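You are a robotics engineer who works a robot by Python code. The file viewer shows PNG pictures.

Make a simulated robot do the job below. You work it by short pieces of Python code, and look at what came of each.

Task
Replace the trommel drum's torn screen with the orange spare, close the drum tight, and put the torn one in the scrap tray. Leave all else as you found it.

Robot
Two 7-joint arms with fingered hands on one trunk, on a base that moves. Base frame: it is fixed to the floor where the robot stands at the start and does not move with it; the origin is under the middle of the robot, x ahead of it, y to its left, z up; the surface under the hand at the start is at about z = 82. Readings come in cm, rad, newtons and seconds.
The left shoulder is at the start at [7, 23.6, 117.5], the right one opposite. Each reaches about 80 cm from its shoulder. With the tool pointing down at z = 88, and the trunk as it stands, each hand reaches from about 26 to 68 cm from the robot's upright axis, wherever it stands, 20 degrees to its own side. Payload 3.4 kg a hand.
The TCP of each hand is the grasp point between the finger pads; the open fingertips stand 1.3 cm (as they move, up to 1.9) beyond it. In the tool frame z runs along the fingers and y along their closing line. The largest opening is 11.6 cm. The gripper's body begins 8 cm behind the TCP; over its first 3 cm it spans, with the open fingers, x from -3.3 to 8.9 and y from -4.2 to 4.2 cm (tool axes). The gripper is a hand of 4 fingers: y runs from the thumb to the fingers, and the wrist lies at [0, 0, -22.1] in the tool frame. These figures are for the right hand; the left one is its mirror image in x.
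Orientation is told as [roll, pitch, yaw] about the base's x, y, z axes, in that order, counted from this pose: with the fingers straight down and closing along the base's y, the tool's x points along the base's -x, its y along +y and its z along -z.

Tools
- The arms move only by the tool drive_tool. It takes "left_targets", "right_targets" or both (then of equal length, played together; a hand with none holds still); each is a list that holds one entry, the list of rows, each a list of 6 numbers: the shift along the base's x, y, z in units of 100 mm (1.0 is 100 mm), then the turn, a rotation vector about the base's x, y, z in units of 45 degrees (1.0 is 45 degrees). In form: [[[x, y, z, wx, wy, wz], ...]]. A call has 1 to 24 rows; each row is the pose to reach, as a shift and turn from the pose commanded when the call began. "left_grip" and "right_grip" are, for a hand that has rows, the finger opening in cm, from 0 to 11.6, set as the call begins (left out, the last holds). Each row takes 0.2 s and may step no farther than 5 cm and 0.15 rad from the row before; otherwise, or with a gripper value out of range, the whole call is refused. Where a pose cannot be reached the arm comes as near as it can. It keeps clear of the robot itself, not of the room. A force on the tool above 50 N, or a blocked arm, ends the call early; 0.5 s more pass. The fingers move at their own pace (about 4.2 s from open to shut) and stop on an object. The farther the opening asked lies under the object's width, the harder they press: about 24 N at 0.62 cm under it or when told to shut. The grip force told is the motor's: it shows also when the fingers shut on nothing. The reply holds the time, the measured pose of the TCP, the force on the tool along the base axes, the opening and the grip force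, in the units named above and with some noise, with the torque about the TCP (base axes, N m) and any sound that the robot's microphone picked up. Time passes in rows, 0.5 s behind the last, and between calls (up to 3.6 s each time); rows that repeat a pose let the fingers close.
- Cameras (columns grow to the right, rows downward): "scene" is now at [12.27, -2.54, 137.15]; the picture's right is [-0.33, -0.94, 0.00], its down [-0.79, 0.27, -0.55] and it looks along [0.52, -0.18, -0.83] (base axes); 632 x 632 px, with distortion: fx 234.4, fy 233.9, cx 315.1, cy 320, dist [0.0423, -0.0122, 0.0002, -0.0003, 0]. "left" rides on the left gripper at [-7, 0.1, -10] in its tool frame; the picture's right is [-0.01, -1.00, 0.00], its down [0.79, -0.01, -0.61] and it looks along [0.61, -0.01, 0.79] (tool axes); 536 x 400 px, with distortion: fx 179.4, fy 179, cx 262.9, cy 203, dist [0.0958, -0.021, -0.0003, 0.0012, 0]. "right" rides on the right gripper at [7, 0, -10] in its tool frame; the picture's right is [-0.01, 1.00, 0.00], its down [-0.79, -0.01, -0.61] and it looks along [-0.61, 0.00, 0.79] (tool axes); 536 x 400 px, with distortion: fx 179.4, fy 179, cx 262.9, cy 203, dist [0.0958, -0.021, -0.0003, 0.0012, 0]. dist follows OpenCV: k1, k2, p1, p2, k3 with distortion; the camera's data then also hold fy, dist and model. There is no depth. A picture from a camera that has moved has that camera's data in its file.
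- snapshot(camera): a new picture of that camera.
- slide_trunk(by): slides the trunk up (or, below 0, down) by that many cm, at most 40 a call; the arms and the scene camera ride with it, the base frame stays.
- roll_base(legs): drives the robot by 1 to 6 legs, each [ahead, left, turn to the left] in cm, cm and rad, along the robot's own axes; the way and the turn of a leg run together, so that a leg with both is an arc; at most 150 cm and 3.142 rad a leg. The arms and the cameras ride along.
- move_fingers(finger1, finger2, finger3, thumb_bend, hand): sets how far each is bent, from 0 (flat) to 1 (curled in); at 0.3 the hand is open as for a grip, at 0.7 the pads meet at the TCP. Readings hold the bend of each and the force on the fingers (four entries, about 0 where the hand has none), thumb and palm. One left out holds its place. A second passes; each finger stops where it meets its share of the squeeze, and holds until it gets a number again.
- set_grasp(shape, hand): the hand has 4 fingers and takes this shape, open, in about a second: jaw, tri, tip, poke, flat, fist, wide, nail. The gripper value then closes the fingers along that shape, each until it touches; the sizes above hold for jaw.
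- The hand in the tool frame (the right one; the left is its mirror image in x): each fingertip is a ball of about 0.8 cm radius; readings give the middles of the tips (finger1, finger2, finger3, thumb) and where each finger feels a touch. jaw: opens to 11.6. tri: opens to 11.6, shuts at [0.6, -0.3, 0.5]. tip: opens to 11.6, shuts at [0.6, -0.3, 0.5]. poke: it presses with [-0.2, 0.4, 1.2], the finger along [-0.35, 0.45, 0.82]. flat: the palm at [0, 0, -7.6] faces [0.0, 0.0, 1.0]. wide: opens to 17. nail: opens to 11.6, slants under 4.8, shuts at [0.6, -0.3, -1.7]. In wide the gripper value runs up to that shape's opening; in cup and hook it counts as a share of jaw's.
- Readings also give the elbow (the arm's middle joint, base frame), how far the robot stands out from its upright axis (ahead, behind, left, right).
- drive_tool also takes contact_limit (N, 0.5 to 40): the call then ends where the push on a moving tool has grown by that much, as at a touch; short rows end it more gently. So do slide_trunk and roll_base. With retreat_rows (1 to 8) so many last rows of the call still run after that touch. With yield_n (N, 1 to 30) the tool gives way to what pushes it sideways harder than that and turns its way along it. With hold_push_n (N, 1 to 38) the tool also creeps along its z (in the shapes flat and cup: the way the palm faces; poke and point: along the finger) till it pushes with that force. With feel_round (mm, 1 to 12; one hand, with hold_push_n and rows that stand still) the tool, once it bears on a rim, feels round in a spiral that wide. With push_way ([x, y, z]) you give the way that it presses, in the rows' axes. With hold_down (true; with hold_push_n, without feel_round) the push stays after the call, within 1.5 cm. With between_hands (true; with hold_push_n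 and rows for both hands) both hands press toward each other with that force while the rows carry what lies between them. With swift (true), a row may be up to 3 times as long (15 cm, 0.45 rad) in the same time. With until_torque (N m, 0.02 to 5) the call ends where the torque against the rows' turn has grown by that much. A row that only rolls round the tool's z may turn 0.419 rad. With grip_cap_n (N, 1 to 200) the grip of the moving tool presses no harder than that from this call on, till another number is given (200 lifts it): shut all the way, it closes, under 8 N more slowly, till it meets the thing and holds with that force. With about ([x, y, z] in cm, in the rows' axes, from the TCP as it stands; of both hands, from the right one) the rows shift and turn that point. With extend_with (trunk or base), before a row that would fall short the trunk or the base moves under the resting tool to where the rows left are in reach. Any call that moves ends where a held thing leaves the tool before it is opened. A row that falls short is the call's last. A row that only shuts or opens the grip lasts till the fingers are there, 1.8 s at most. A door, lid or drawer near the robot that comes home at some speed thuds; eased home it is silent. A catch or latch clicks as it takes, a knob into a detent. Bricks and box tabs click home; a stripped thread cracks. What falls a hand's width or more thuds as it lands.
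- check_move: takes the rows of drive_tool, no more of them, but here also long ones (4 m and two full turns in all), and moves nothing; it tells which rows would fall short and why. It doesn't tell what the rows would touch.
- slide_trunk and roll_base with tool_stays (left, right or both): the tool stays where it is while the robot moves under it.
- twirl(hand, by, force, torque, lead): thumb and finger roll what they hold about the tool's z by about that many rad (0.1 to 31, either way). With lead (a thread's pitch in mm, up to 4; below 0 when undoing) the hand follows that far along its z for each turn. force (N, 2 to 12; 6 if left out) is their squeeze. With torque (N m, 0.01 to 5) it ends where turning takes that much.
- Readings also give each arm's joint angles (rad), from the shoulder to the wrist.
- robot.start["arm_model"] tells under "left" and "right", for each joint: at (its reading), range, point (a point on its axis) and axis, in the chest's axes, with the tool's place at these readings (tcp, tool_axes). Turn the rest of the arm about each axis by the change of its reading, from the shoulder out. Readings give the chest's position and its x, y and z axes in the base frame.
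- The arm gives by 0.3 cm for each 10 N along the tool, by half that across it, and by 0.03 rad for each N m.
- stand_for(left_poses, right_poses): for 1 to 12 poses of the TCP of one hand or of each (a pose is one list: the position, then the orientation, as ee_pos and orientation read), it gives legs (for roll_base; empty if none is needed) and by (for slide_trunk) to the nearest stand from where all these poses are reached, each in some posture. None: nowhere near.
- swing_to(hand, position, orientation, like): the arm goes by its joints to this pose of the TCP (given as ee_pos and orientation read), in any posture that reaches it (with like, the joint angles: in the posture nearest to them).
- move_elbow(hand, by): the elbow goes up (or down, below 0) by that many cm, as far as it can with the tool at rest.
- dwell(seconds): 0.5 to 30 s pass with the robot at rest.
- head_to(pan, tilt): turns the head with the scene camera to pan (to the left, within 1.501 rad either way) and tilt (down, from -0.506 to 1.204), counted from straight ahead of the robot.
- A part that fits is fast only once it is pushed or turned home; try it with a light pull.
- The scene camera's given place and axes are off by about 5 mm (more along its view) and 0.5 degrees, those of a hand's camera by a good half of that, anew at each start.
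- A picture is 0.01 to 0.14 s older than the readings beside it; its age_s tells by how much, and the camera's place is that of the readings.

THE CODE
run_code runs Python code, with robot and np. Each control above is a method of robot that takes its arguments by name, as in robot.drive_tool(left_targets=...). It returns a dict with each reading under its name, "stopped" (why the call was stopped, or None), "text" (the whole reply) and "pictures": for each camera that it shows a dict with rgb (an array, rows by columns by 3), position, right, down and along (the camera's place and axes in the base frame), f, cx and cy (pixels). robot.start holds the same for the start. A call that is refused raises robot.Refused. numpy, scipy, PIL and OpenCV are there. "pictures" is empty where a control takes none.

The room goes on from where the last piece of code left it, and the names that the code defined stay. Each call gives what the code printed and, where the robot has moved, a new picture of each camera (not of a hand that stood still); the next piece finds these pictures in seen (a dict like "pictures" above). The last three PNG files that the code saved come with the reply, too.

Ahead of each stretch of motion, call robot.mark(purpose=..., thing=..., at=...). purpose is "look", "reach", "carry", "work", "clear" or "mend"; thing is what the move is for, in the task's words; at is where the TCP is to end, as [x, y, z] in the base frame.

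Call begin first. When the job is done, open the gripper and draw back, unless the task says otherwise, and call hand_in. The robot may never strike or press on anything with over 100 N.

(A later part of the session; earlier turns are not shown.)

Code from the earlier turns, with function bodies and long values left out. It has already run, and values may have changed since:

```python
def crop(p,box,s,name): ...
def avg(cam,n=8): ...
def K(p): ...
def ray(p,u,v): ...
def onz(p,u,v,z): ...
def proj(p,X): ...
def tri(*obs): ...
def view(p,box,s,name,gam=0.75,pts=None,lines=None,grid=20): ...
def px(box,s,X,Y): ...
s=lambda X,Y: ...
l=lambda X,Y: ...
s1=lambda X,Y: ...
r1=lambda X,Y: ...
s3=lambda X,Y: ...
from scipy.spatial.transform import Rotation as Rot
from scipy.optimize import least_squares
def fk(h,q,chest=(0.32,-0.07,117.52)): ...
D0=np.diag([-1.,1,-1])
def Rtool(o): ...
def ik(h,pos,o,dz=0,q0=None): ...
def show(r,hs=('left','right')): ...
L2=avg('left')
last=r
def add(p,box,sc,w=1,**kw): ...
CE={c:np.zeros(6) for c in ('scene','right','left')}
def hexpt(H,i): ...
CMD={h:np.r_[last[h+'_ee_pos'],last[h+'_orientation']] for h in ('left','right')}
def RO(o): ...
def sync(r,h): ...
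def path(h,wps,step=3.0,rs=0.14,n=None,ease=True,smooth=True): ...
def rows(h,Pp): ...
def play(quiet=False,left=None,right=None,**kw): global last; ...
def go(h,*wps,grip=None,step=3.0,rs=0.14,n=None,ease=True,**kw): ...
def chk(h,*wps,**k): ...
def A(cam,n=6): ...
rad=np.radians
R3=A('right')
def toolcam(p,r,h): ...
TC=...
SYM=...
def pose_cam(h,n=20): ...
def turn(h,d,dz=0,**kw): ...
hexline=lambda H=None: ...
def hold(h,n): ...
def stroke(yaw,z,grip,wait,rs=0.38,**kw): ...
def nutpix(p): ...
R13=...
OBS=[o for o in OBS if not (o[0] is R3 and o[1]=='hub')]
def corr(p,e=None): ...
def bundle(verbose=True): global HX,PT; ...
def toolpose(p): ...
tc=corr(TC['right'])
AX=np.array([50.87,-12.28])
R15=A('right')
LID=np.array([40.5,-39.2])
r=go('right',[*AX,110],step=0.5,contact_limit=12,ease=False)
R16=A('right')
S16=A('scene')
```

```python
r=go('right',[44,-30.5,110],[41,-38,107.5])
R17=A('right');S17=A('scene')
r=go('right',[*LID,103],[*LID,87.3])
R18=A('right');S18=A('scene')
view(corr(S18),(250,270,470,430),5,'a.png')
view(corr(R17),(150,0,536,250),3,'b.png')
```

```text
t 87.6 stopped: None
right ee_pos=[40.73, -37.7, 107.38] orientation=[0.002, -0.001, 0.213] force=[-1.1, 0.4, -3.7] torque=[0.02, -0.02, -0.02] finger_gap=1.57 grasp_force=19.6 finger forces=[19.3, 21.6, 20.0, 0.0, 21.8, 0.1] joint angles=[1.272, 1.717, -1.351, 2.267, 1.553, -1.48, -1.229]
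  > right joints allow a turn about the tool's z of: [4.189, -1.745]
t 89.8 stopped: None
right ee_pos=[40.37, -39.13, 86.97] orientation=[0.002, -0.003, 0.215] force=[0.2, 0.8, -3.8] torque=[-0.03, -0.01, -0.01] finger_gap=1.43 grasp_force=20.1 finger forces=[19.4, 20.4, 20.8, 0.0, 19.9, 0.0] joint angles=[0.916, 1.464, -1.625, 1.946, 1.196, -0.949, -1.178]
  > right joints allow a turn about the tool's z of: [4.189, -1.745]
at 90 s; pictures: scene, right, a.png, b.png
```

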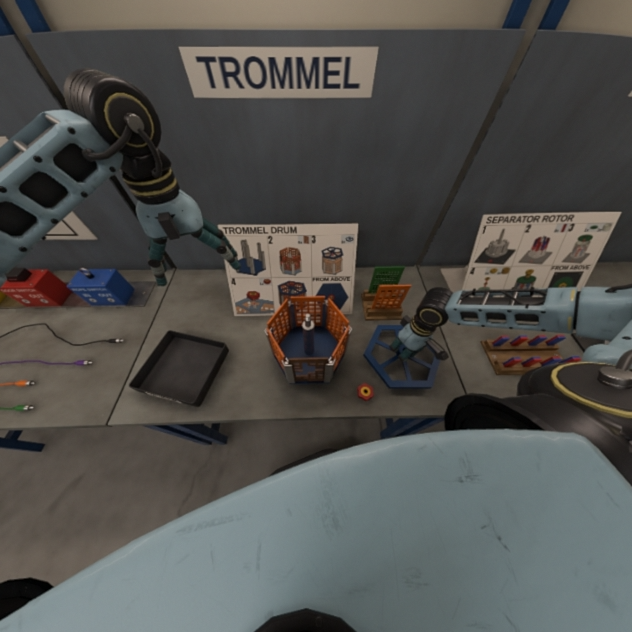

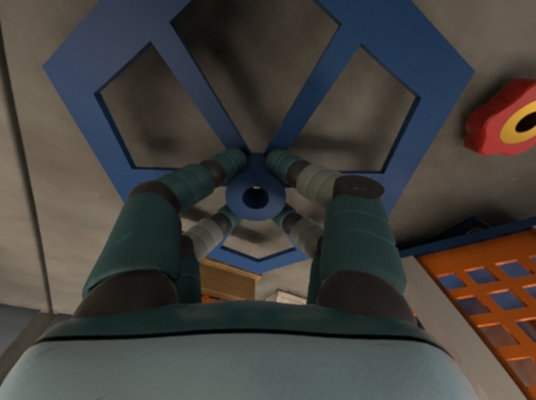

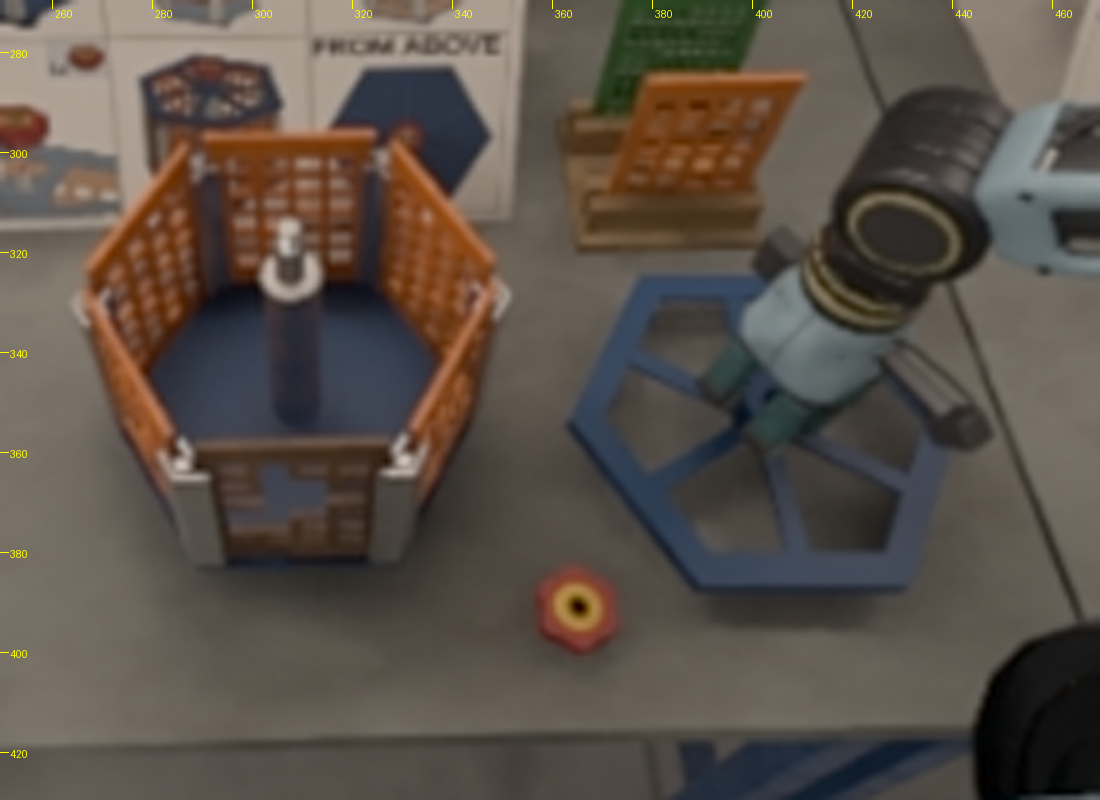

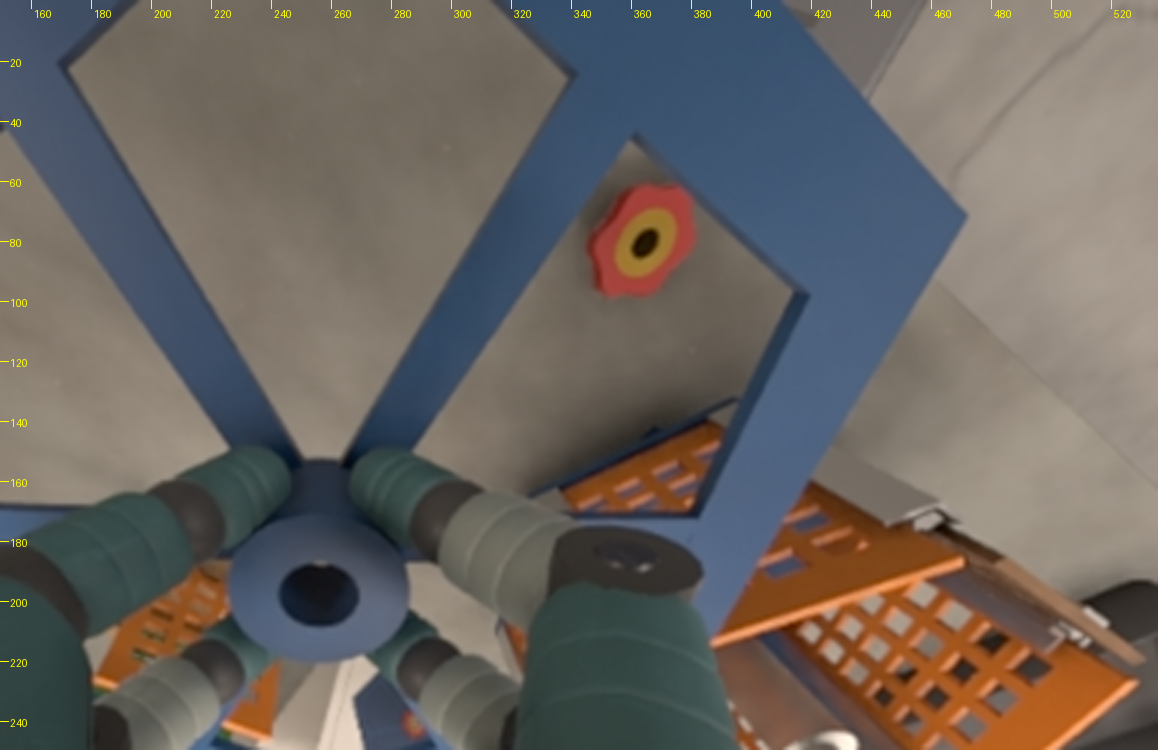

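```python
r=go('right',[*LID,84.0],step=0.2,contact_limit=4,ease=False)
print(pose_cam('right',1))
R19=A('right')
view(corr(S18),(272,340,342,390),15,'a.png',grid=5)
L3=A('left');view(corr(L3),(290,70,470,230),6,'b.png')
```

```text
t 93.1 stopped: stopped in row 14 (right hand): the force on the tool changed by as much as was asked; the commanded pose now lies on the row's line, as far along as the tool got
right ee_pos=[40.54, -39.04, 84.98] orientation=[-0.002, 0.001, 0.214] force=[0.1, 0.2, -3.0] torque=[-0.08, 0.02, 0.03] finger_gap=1.44 grasp_force=20.4 finger forces=[19.2, 21.7, 21.3, 0.1, 22.6, 0.0] joint angles=[0.976, 1.41, -1.737, 1.885, 1.18, -0.899, -1.161]
  > right joints allow a turn about the tool's z of: [4.189, -1.745]
  > stopped in row 14 (right hand): the force on the tool changed by as much as was asked; the commanded pose now lies on the row's line, as far along as the tool got
[ 40.486 -39.017  84.962  -0.003   0.003   0.211]
at 93 s; pictures: scene, right, a.png, b.png
```

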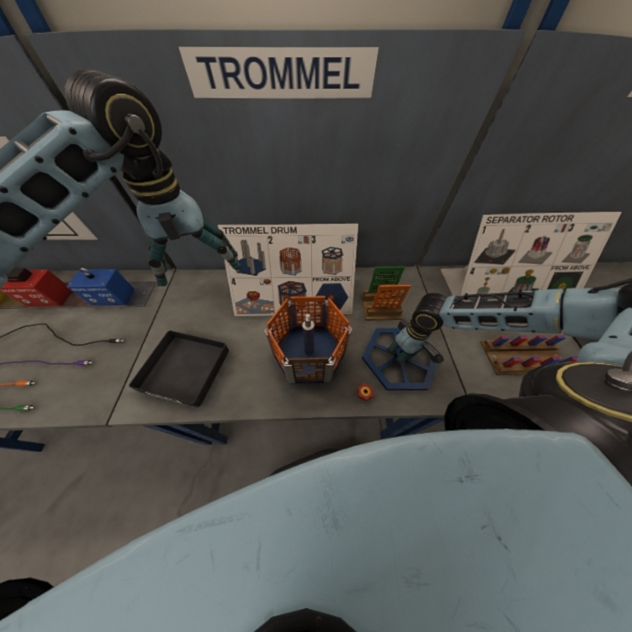

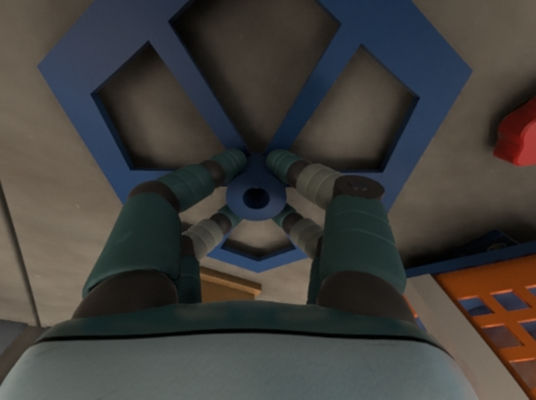

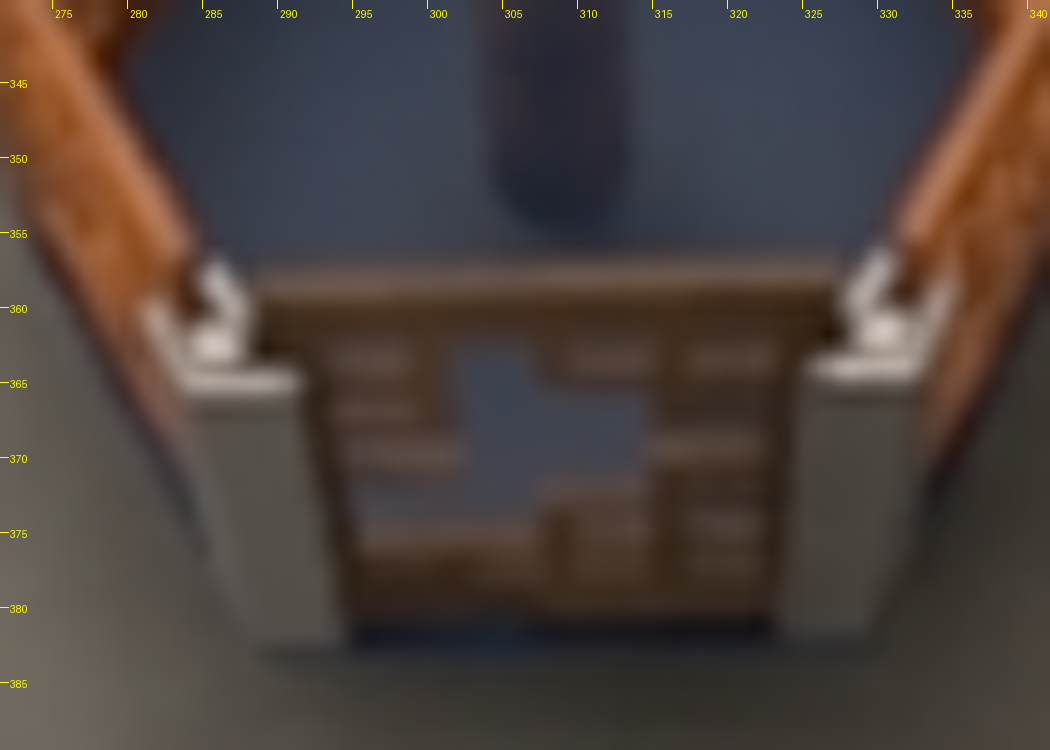

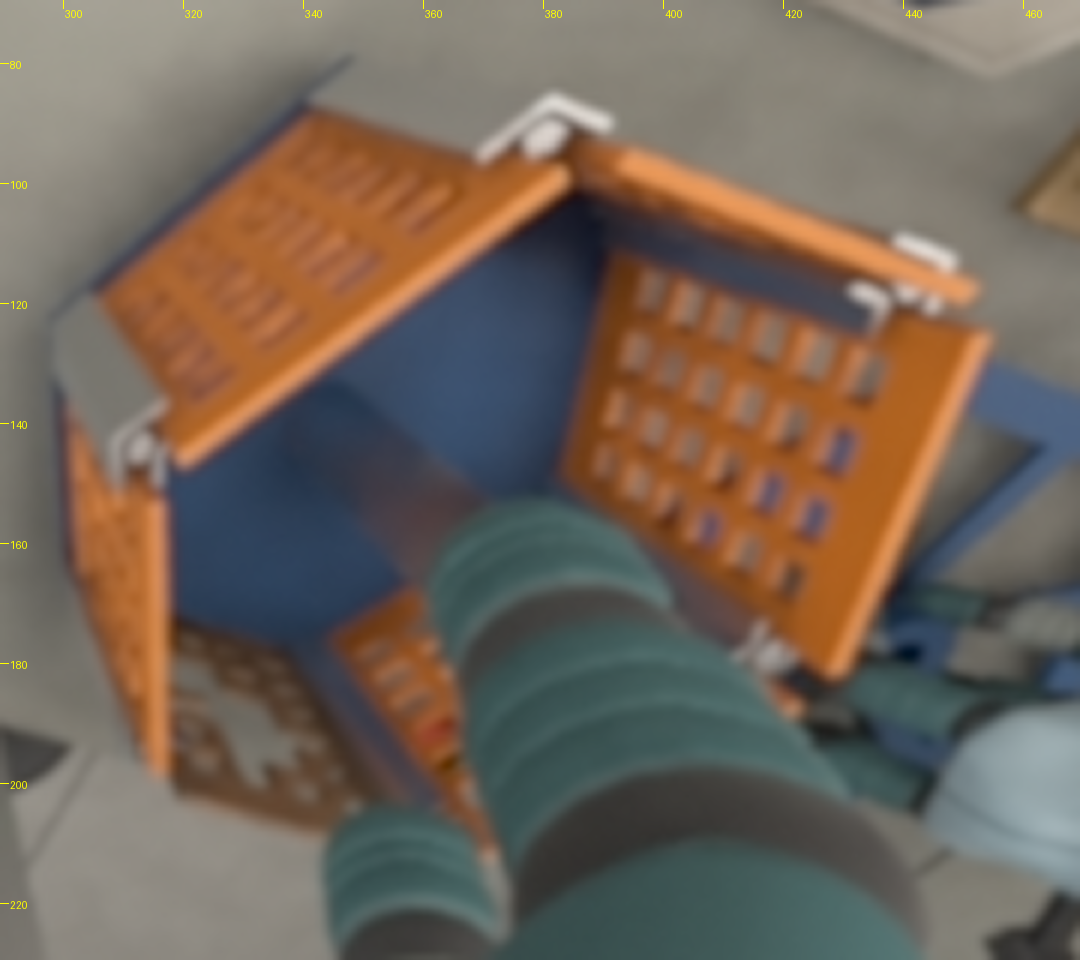

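```python
LIDZ=84.95;LIDXY=np.array([40.5,-39.08])
L3['dv']=L2['dv']+np.r_[np.array([L3[k] for k in ('right','down','along')])@(L2['position']-L3['position']),0,0,0]
def face(k,a,t,z,H=None):
    H=HX if H is None else H
    an=H[4]+np.pi/6+k*np.pi/3;return np.array([H[0]+a*np.cos(an)-t*np.sin(an),H[1]+a*np.sin(an)+t*np.cos(an),z])
ob=[(L3,(290,70),6,[(0,1,180,461),(0,-1,568,172),(5,1,622,158),(5,-1,974,293),(4,1,984,334),(4,-1,832,674),(1,-1,158,500),(1,1,158,772)],[(0,545,138),(1,141,449),(4,770,657)]),
(S18,(272,340),15,[(2,-1,255,290),(2,1,840,272)],[(2,215,345),(3,882,330)]),
(S18,(250,270),5,[(5,1,205,135),(5,-1,375,132),(0,1,88,273),(0,-1,185,142),(4,1,394,140),(4,-1,495,266)],[]),
(R16,(20,0),2.5,[(4,-1,329,208),(1,1,860,208)],[(4,352,185),(2,839,184)]),
(R17,(150,0),3,[(3,-1,964,561),(2,-1,1140,660),(1,1,1135,682)],[(3,925,518)])]
def f(x):
    res=[];ids={}
    for p,b,sc,sr,po in ob:
        i=ids.setdefault(id(p),len(ids));c=corr(p,CE[p['cam']]+p.get('dv',0)+np.r_[x[5+3*i:8+3*i],0,0,0])
        for k,sg,X,Y in sr: res+=list(proj(c,face(k,x[0],sg*x[1],x[2]))[0]-px(b,sc,X,Y))
        for k,X,Y in po: res+=list(proj(c,hexpt([HX[0],HX[1],x[4],x[3],HX[4]],k))[0]-px(b,sc,X,Y))
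    return np.r_[res,x[5:]/.1*.5]
rr=least_squares(f,np.r_[9.5,4.6,99.4,11,96.5,np.zeros(12)]);print(rr.x[:5],rr.fun.round(1))
SA,SW,SZ,PR,PZ=rr.x[:5];print(face(2,SA,0,SZ))
```

```text
[  9.5     4.836 100.074  10.903  97.659] [-0.2  0.2 -0.3  0.1  0.1  0.  -0.1  0.1 -0.1 -0.5  0.6 -0.3 -0.   0.1
  0.9  0.5 -0.3 -0.   0.  -0.2  0.1 -1.1 -0.8 -0.2  0.9  0.1  0.3  0.1
  0.1  0.1 -0.1  0.3  0.1  0.2 -0.2 -0.4  0.4  0.5 -0.2  0.1 -0.2 -0.7
 -0.4  0.2  0.3  0.7  0.3 -0.9 -0.1 -0.1  0.  -0.5 -0.1  0.7 -0.4 -0.7
  0.6  0.6  0.3 -1.2 -0.4  0.3 -0.   0.  -0.1  0.1 -0.6  0.2  0.1  0.2]
[ 41.859  -9.337 100.074]
at 93 s; pictures: none, as the robot has not moved
```

```python
CMD['right'][:]=[*LIDXY,LIDZ,0,0,rad(12)]
robot.mark(purpose='clear',thing="the drum's lid",at=[*LIDXY,90])
r=play(right=np.vstack([hold('right',3)-[0,0,.1,0,0,0],path('right',[[*LIDXY,90]],step=1.6)]),right_grip=3.5)
R20=A('right')
print(r['left_ee_pos'],pose_cam('left',1),toolpose(L2))
CMD['left'][:]=np.mean([np.r_[r['left_ee_pos'],r['left_orientation']],pose_cam('left',1),toolpose(L2),CMD['left']],0)
SC=face(2,SA,0,SZ)[:2];YS=HX[4]+np.pi/3
robot.mark(purpose='reach',thing="the torn screen",at=[*SC,99])
r=go('left',[43,-8,109,0,0,YS-.15],[*SC,104,0,0,YS],grip=3.0)
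L4=A('left');S19=A('scene')
def drumlines():
    return [[face(k,SA,-SW,SZ),face(k,SA,SW,SZ)] for k in range(6)]
posts=lambda:[hexpt([HX[0],HX[1],PZ,PR,HX[4]],k) for k in range(6)]
view(corr(L4),(60,20,400,300),3.5,'a.png',lines=drumlines(),pts=posts())
```

```text
t 95.1 stopped: None
right ee_pos=[40.57, -39.05, 89.98] orientation=[0.0, -0.001, 0.214] force=[-0.3, -0.5, 0.0] torque=[0.04, 0.0, 0.02] finger_gap=3.62 grasp_force=0.1 finger forces=[0.1, 0.1, 0.1, 0.0, 0.0, 0.0] joint angles=[1.031, 1.522, -1.665, 2.012, 1.239, -1.014, -1.196]
  > right joints allow a turn about the tool's z of: [4.189, -1.745]
[58.54, 6.82, 119.51] [ 58.589   6.768 119.518   0.004   0.004  -0.001] [ 58.296   6.752 119.659   0.005   0.001  -0.001]
t 98.6 stopped: None
left ee_pos=[41.64, -9.17, 104.23] orientation=[-0.003, 0.001, 1.257] force=[1.0, 0.7, -0.5] torque=[0.01, 0.0, 0.01] finger_gap=2.92 grasp_force=0.0 finger forces=[0.1, 0.1, 0.0, 0.1, 0.0, 0.0] joint angles=[1.45, 0.026, -1.616, 1.681, -1.698, 1.534, 1.344]
  > left joints allow a turn about the tool's z of: [4.363, -1.745]
at 99 s; pictures: scene, right, left, a.png
```

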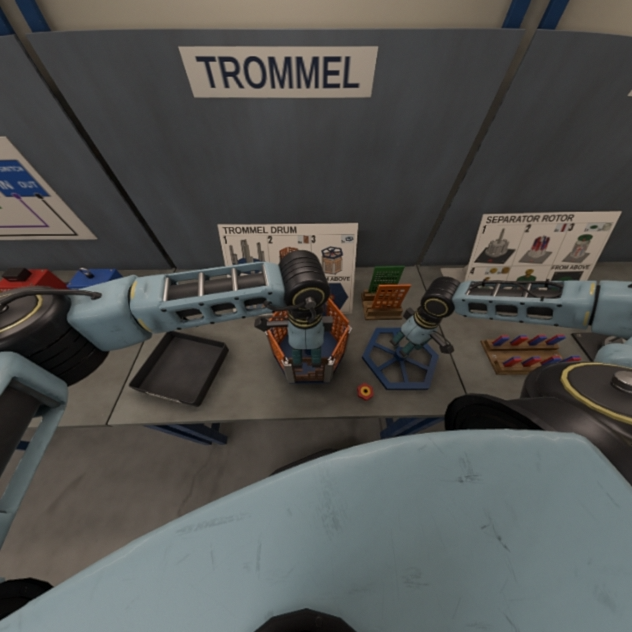

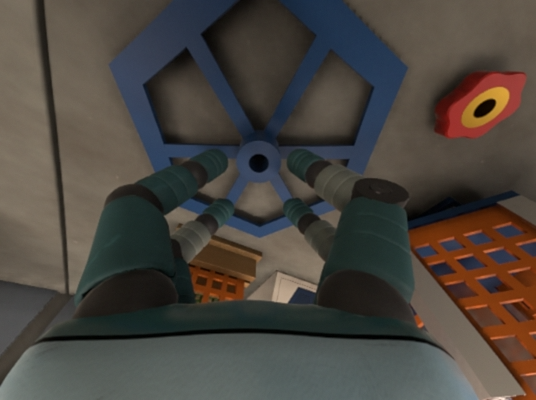

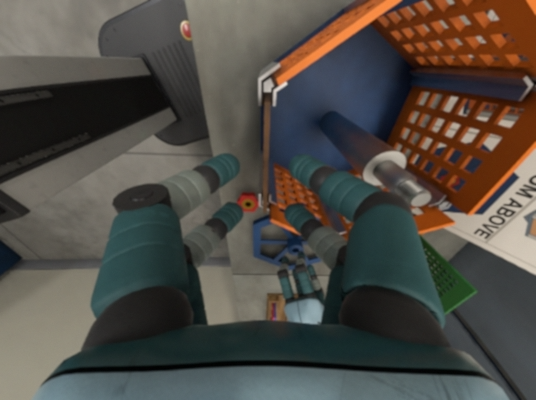

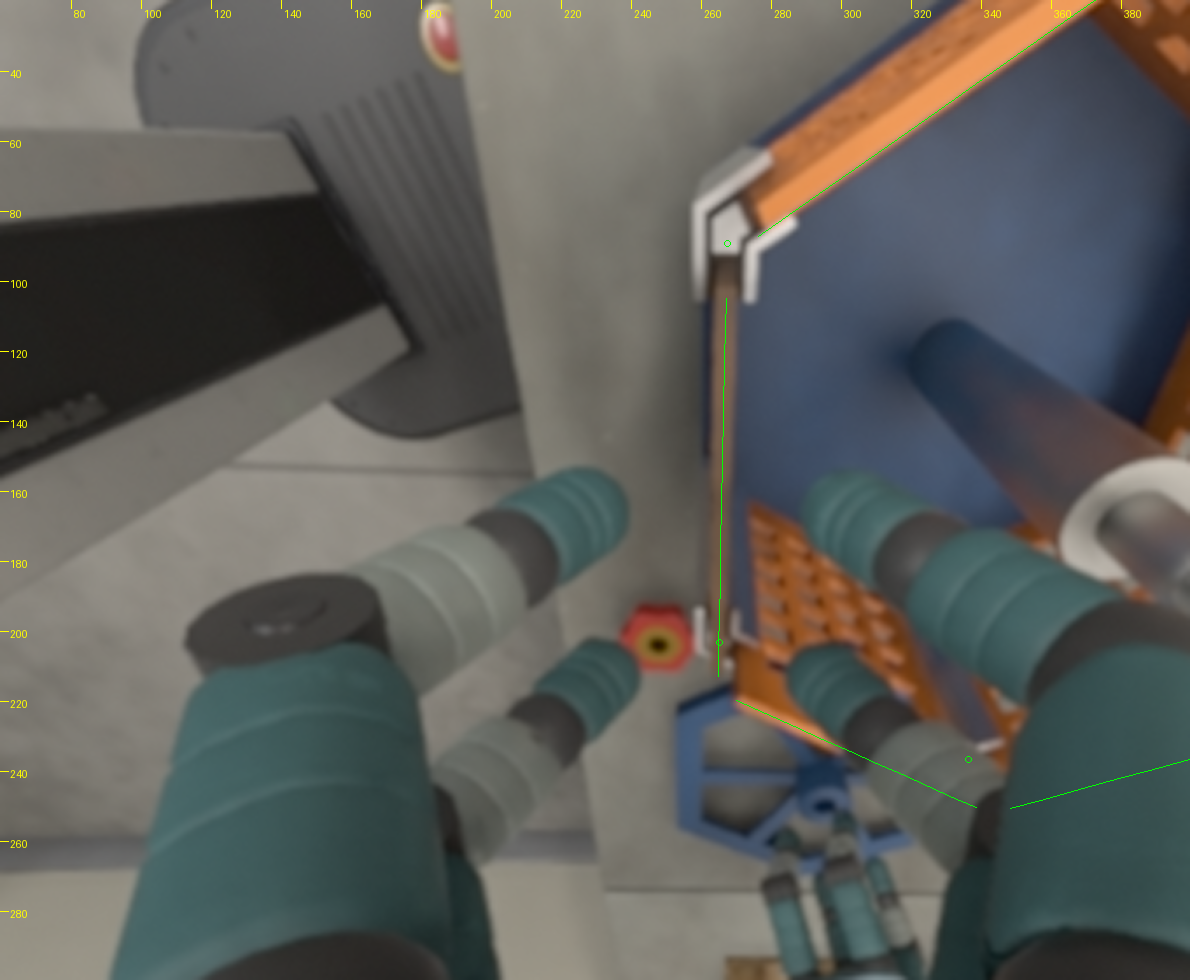

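```python
tl=corr(TC['left'])
print([onz(tl,*px((60,20),3.5,*q),4.1) for q in [(724,295),(721,600),(720,676)]],pose_cam('left',1))
NV=np.array([np.cos(YS-np.pi/2),np.sin(YS-np.pi/2),0]);TV=np.array([np.cos(YS),np.sin(YS),0])
CMD['left'][:3]+=-0.17*NV+[0,0,.15]
r=go('left',[*SC,99.2],grip=1.8,step=1.2)
L5=A('left');view(corr(L5),(160,60,360,290),4.5,'a.png',lines=drumlines(),pts=posts())
r=go('left',[*SC,99.2],grip=0,n=7,grip_cap_n=15)
print(r['left_fingertips'],pose_cam('left',1))
L6=A('left');view(corr(L6),(160,60,360,290),4.5,'b.png',lines=drumlines(),pts=posts())
```

```text
[array([-4.78 , -0.117,  4.1  ]), array([ 2.222, -0.193,  4.1  ]), array([ 4.868, -0.211,  4.1  ])] [ 41.745  -9.166 104.277  -0.      0.001   1.256]
t 100.5 stopped: None
left ee_pos=[41.89, -9.25, 99.13] orientation=[-0.003, 0.001, 1.257] force=[-0.5, -0.6, 0.3] torque=[0.01, 0.01, -0.03] finger_gap=1.81 grasp_force=0.1 finger forces=[0.1, 0.1, 0.1, 0.0, 0.0, 0.1] joint angles=[1.375, 0.009, -1.7, 1.621, -1.777, 1.45, 1.323]
  > left joints allow a turn about the tool's z of: [4.189, -1.745]
t 103.1 stopped: None
left ee_pos=[41.92, -9.24, 99.1] orientation=[-0.003, 0.001, 1.257] force=[0.1, -0.7, 0.5] torque=[-0.04, 0.02, -0.05] finger_gap=0.01 grasp_force=15.4 finger forces=[14.2, 13.8, 12.8, 0.0, 15.7, 0.0] joint angles=[1.375, 0.009, -1.702, 1.621, -1.777, 1.449, 1.321]
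  > left joints allow a turn about the tool's z of: [4.189, -1.745]
[[-1.9, 0.84, 0.43], [1.87, 0.88, 0.38], [1.89, -0.66, 0.38], [-1.93, -0.64, 0.38]] [41.946 -9.39  99.059  0.002  0.001  1.255]
at 103 s; pictures: scene, left, a.png, b.png
```

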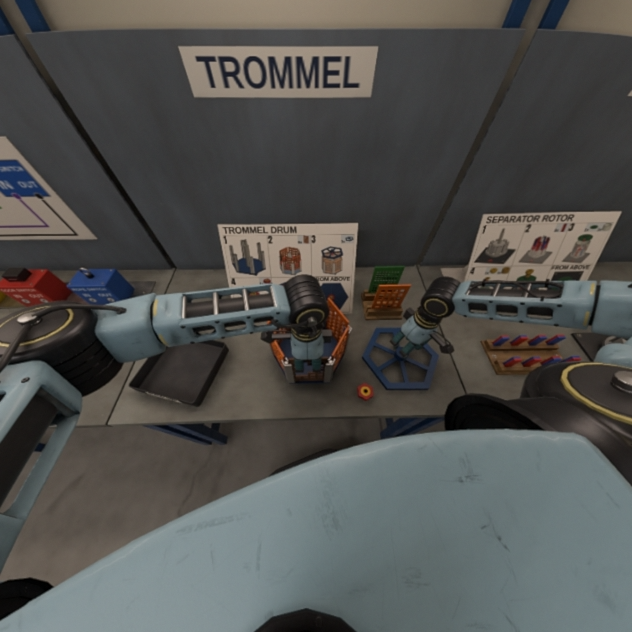

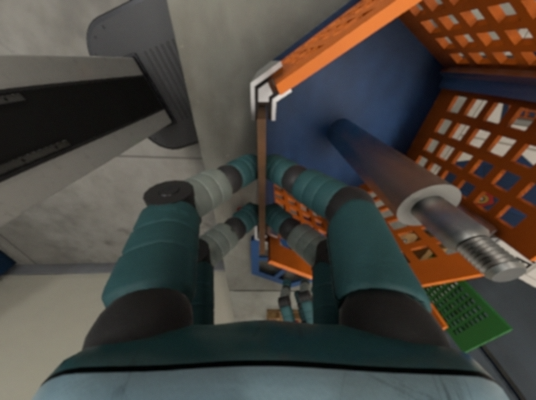

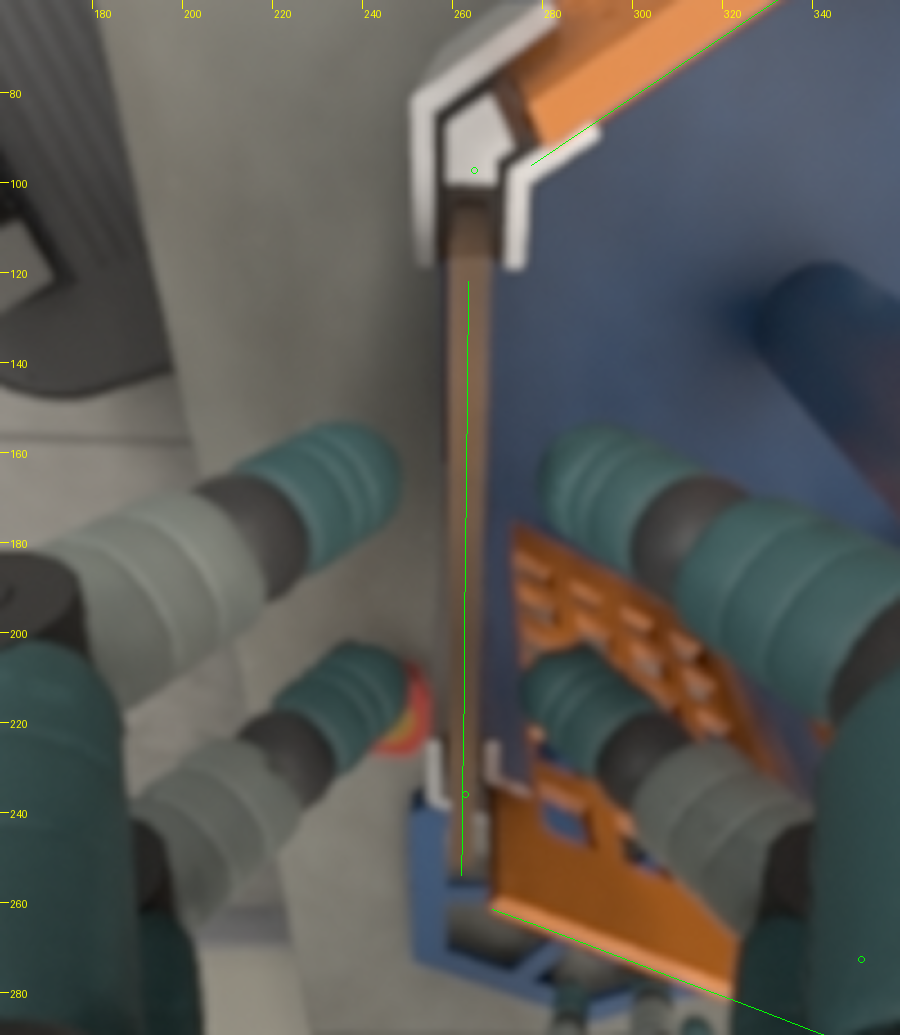

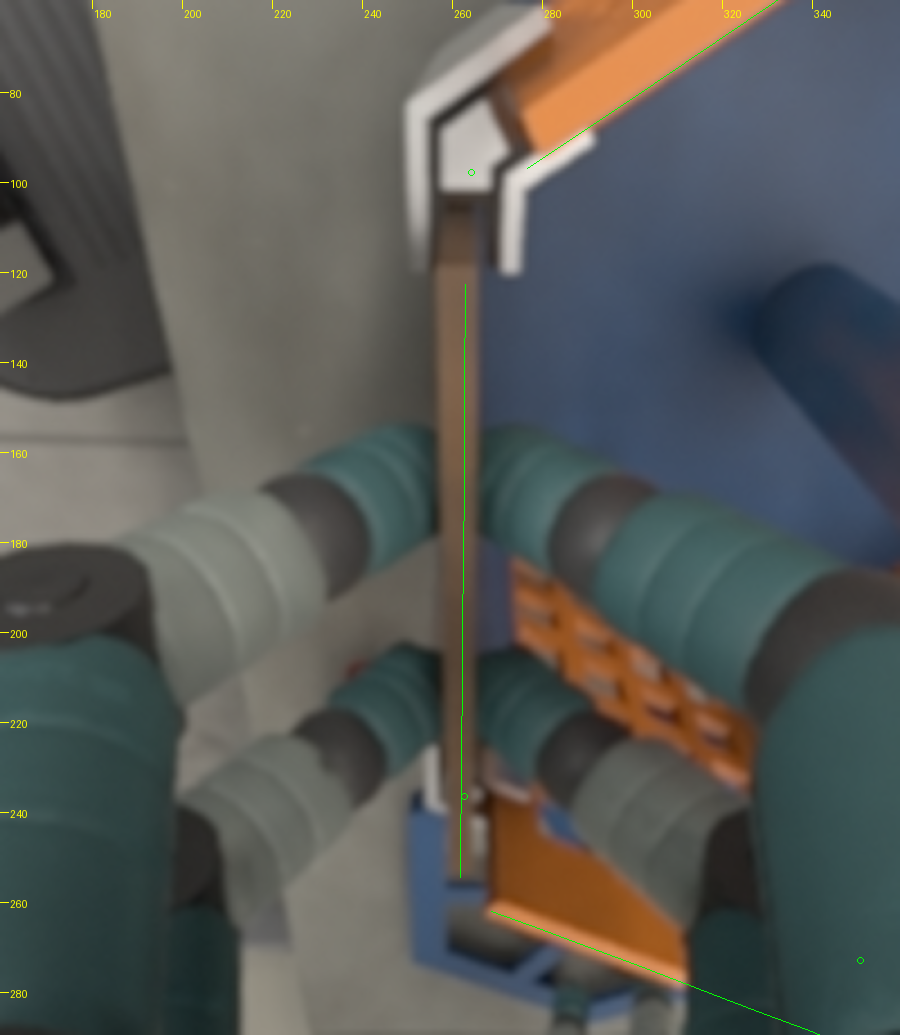

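```python
robot.mark(purpose='work',thing="the torn screen",at=[*SC,116.8])
c=CMD['left'].copy();zs=np.r_[np.arange(.25,1.1,.25),np.linspace(1.6,17.6,20)]
Pp=np.array([c+[0,0,z,0,0,0] for z in zs]);print(robot.check_move(left_targets=[rows('left',Pp)])['text'])
r=play(left=Pp,contact_limit=10)
L7=A('left');S20=A('scene');view(corr(L7),(160,40,360,290),4.5,'a.png',lines=drumlines(),pts=posts())
view(corr(S20),(260,280,360,395),9,'b.png',pts=posts(),grid=10)
```

```text
every row is in reach
left fingertips at the last pose, as now bent (base frame): [[41.8, -7.2, 116.3], [40.7, -10.8, 116.3], [42.0, -11.2, 116.3], [43.2, -7.6, 116.3]]
t 111.1 stopped: None
left ee_pos=[42.06, -9.16, 116.88] orientation=[0.0, -0.006, 1.257] force=[-0.2, -0.5, -0.6] torque=[0.03, -0.02, -0.01] finger_gap=0.01 grasp_force=15.1 finger forces=[14.3, 13.5, 13.2, 0.0, 14.4, 0.0] joint angles=[1.644, 0.007, -1.396, 1.648, -1.485, 1.744, 1.34]
  > left joints allow a turn about the tool's z of: [4.189, -1.571]
at 111 s; pictures: scene, left, a.png, b.png
```

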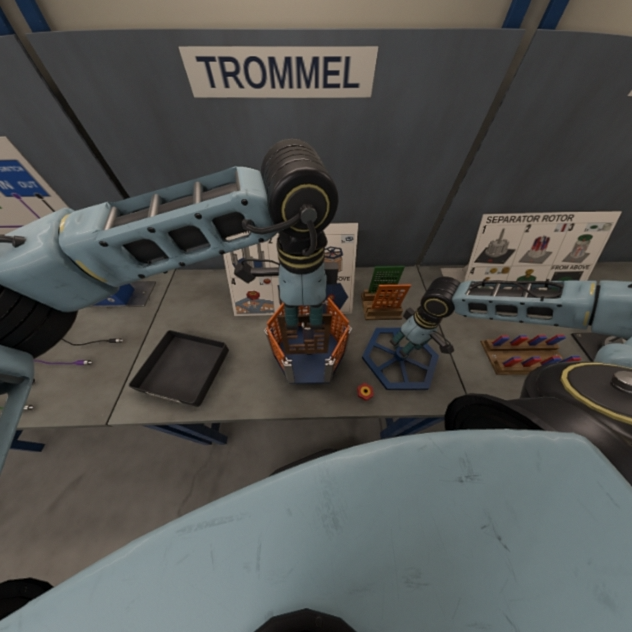

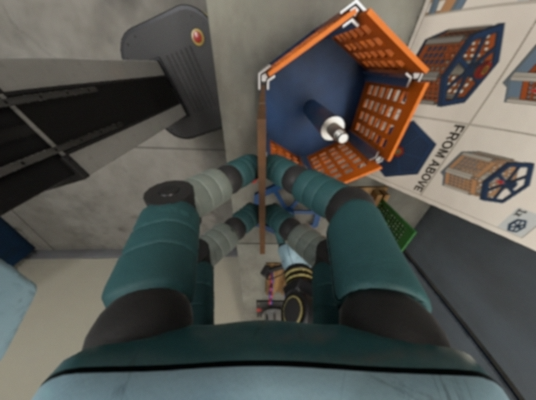

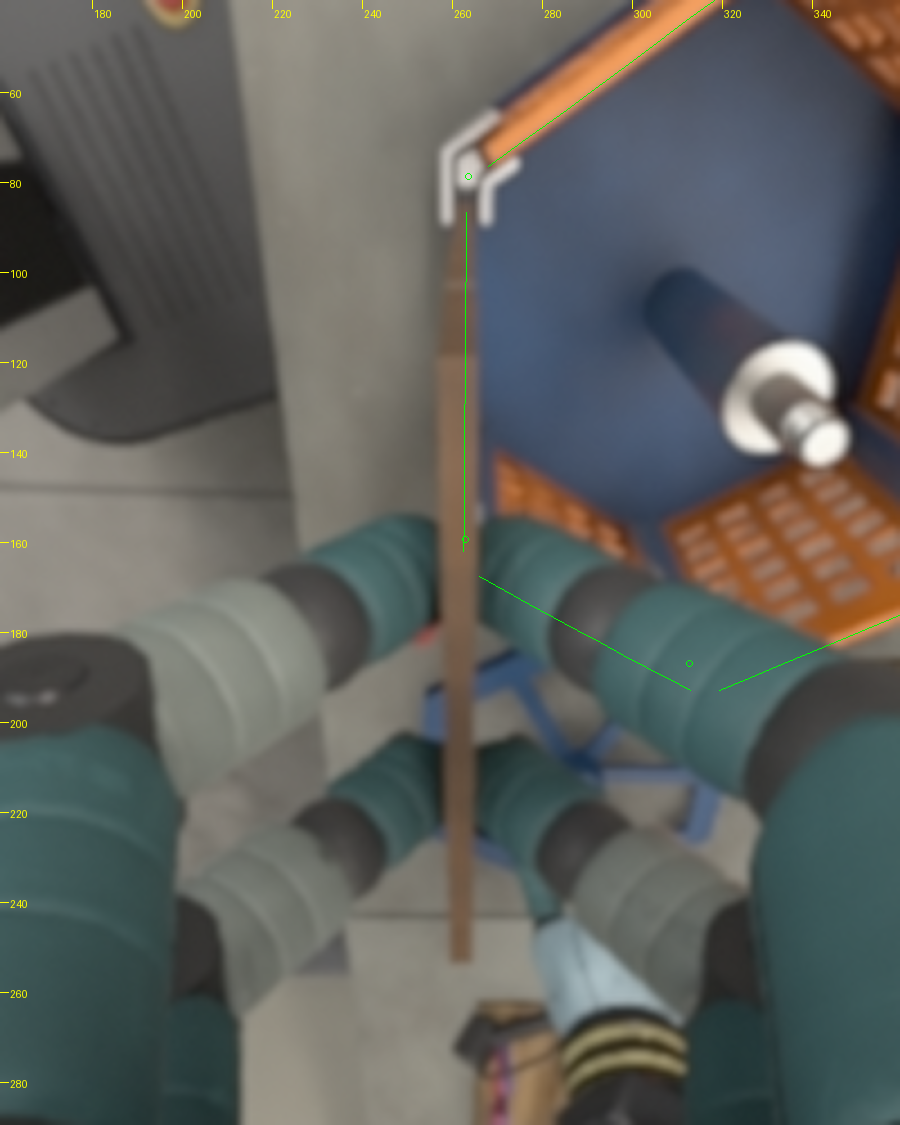

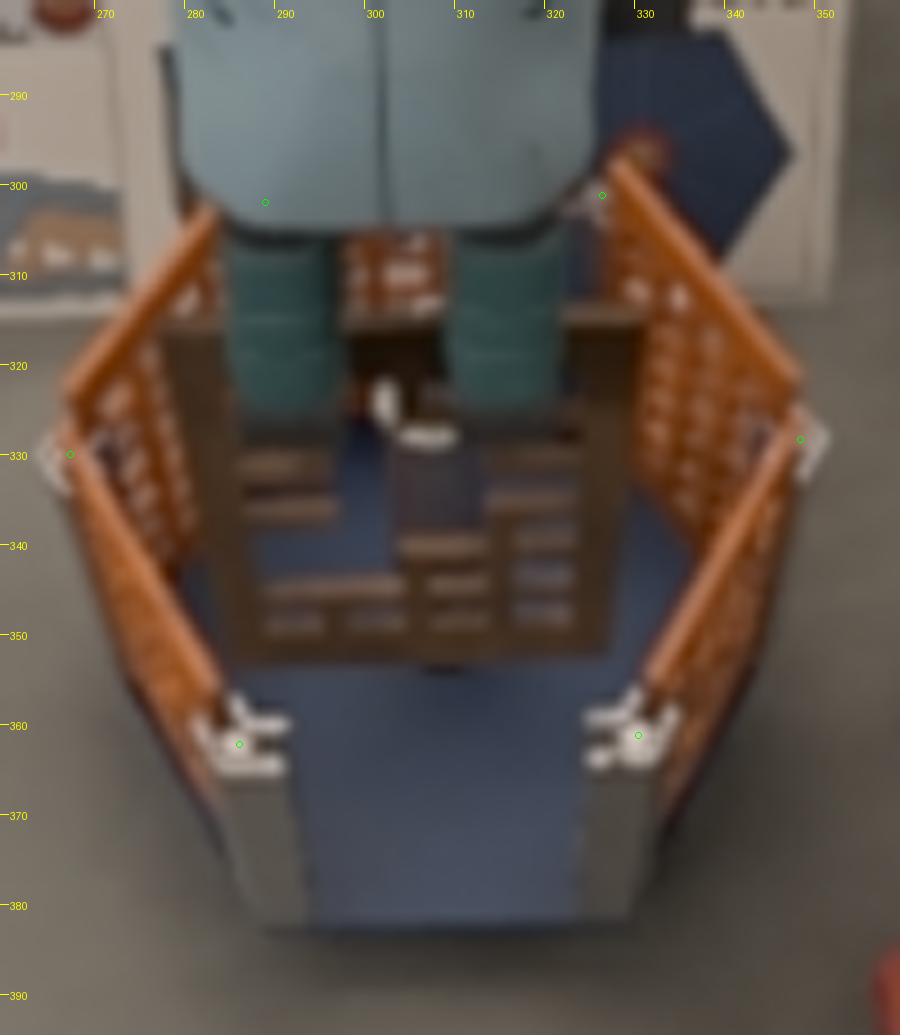

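```python
robot.mark(purpose='carry',thing="the torn screen",at=[59,24,106])
W=[[47,4,116.5,0,0,rad(67)],[59,24,106,0,0,rad(56)]]
Pp=path('left',W);t=robot.check_move(left_targets=[rows('left',Pp)])['text'];print(t)
if t.startswith('every'): r=play(left=Pp)
L8=A('left')
SP=(PT['oTL']+PT['oTR'])/2;print(SP)
robot.mark(purpose='reach',thing="the orange spare",at=[*SP[:2],97.2])
W=[[43,-39.6,98,0,0,rad(32)],[50,-40.8,103,0,0,rad(56)],[*SP[:2],102.5,0,0,YS]]
Pp=path('right',W);t=robot.check_move(right_targets=[rows('right',Pp)])['text'];print(t)
if t.startswith('every'): r=play(right=Pp,right_grip=3.0)
R21=A('right');S21=A('scene')
view(corr(R21),(160,40,360,290),4.5,'a.png',pts=[PT['oTL'],PT['oTR']])
view(corr(S21),(350,240,440,330),10,'b.png',pts=[PT['oTL'],PT['oTR']],grid=10)
view(corr(S21),(272,340,342,390),15,'c.png',pts=posts(),grid=5)
```

```text
every row is in reach
left fingertips at the last pose, as now bent (base frame): [[59.6, 26.1, 105.5], [57.4, 23.0, 105.5], [58.6, 22.2, 105.5], [60.7, 25.3, 105.5]]
t 115.2 stopped: None
left ee_pos=[59.16, 24.06, 106.03] orientation=[0.0, -0.006, 0.985] force=[0.0, -0.2, -0.7] torque=[0.0, 0.0, -0.04] finger_gap=0.01 grasp_force=15.0 finger forces=[14.3, 13.4, 13.1, 0.0, 14.3, 0.1] joint angles=[1.447, 0.841, -1.496, 1.576, -1.66, 1.553, 0.147]
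  > left joints allow a turn about the tool's z of: [3.142, -2.793]
[ 56.789 -42.043  98.269]
every row is in reach
right fingertips at the last pose, as now bent (base frame): [[53.7, -43.0, 102.2], [54.9, -39.4, 102.1], [59.8, -41.0, 102.2], [58.7, -44.6, 102.1]]
t 117.7 stopped: None
right ee_pos=[56.95, -41.87, 102.59] orientation=[0.004, 0.0, 1.258] force=[-0.6, -0.5, 0.1] torque=[0.02, 0.01, 0.0] finger_gap=3.0 grasp_force=0.0 finger forces=[0.0, 0.1, 0.1, 0.1, 0.0, 0.0] joint angles=[1.318, 1.175, -1.44, 1.466, 1.487, -1.459, -2.538]
  > right joints allow a turn about the tool's z of: [5.411, -0.349]
at 118 s; pictures: scene, right, left, a.png, b.png, c.png
```

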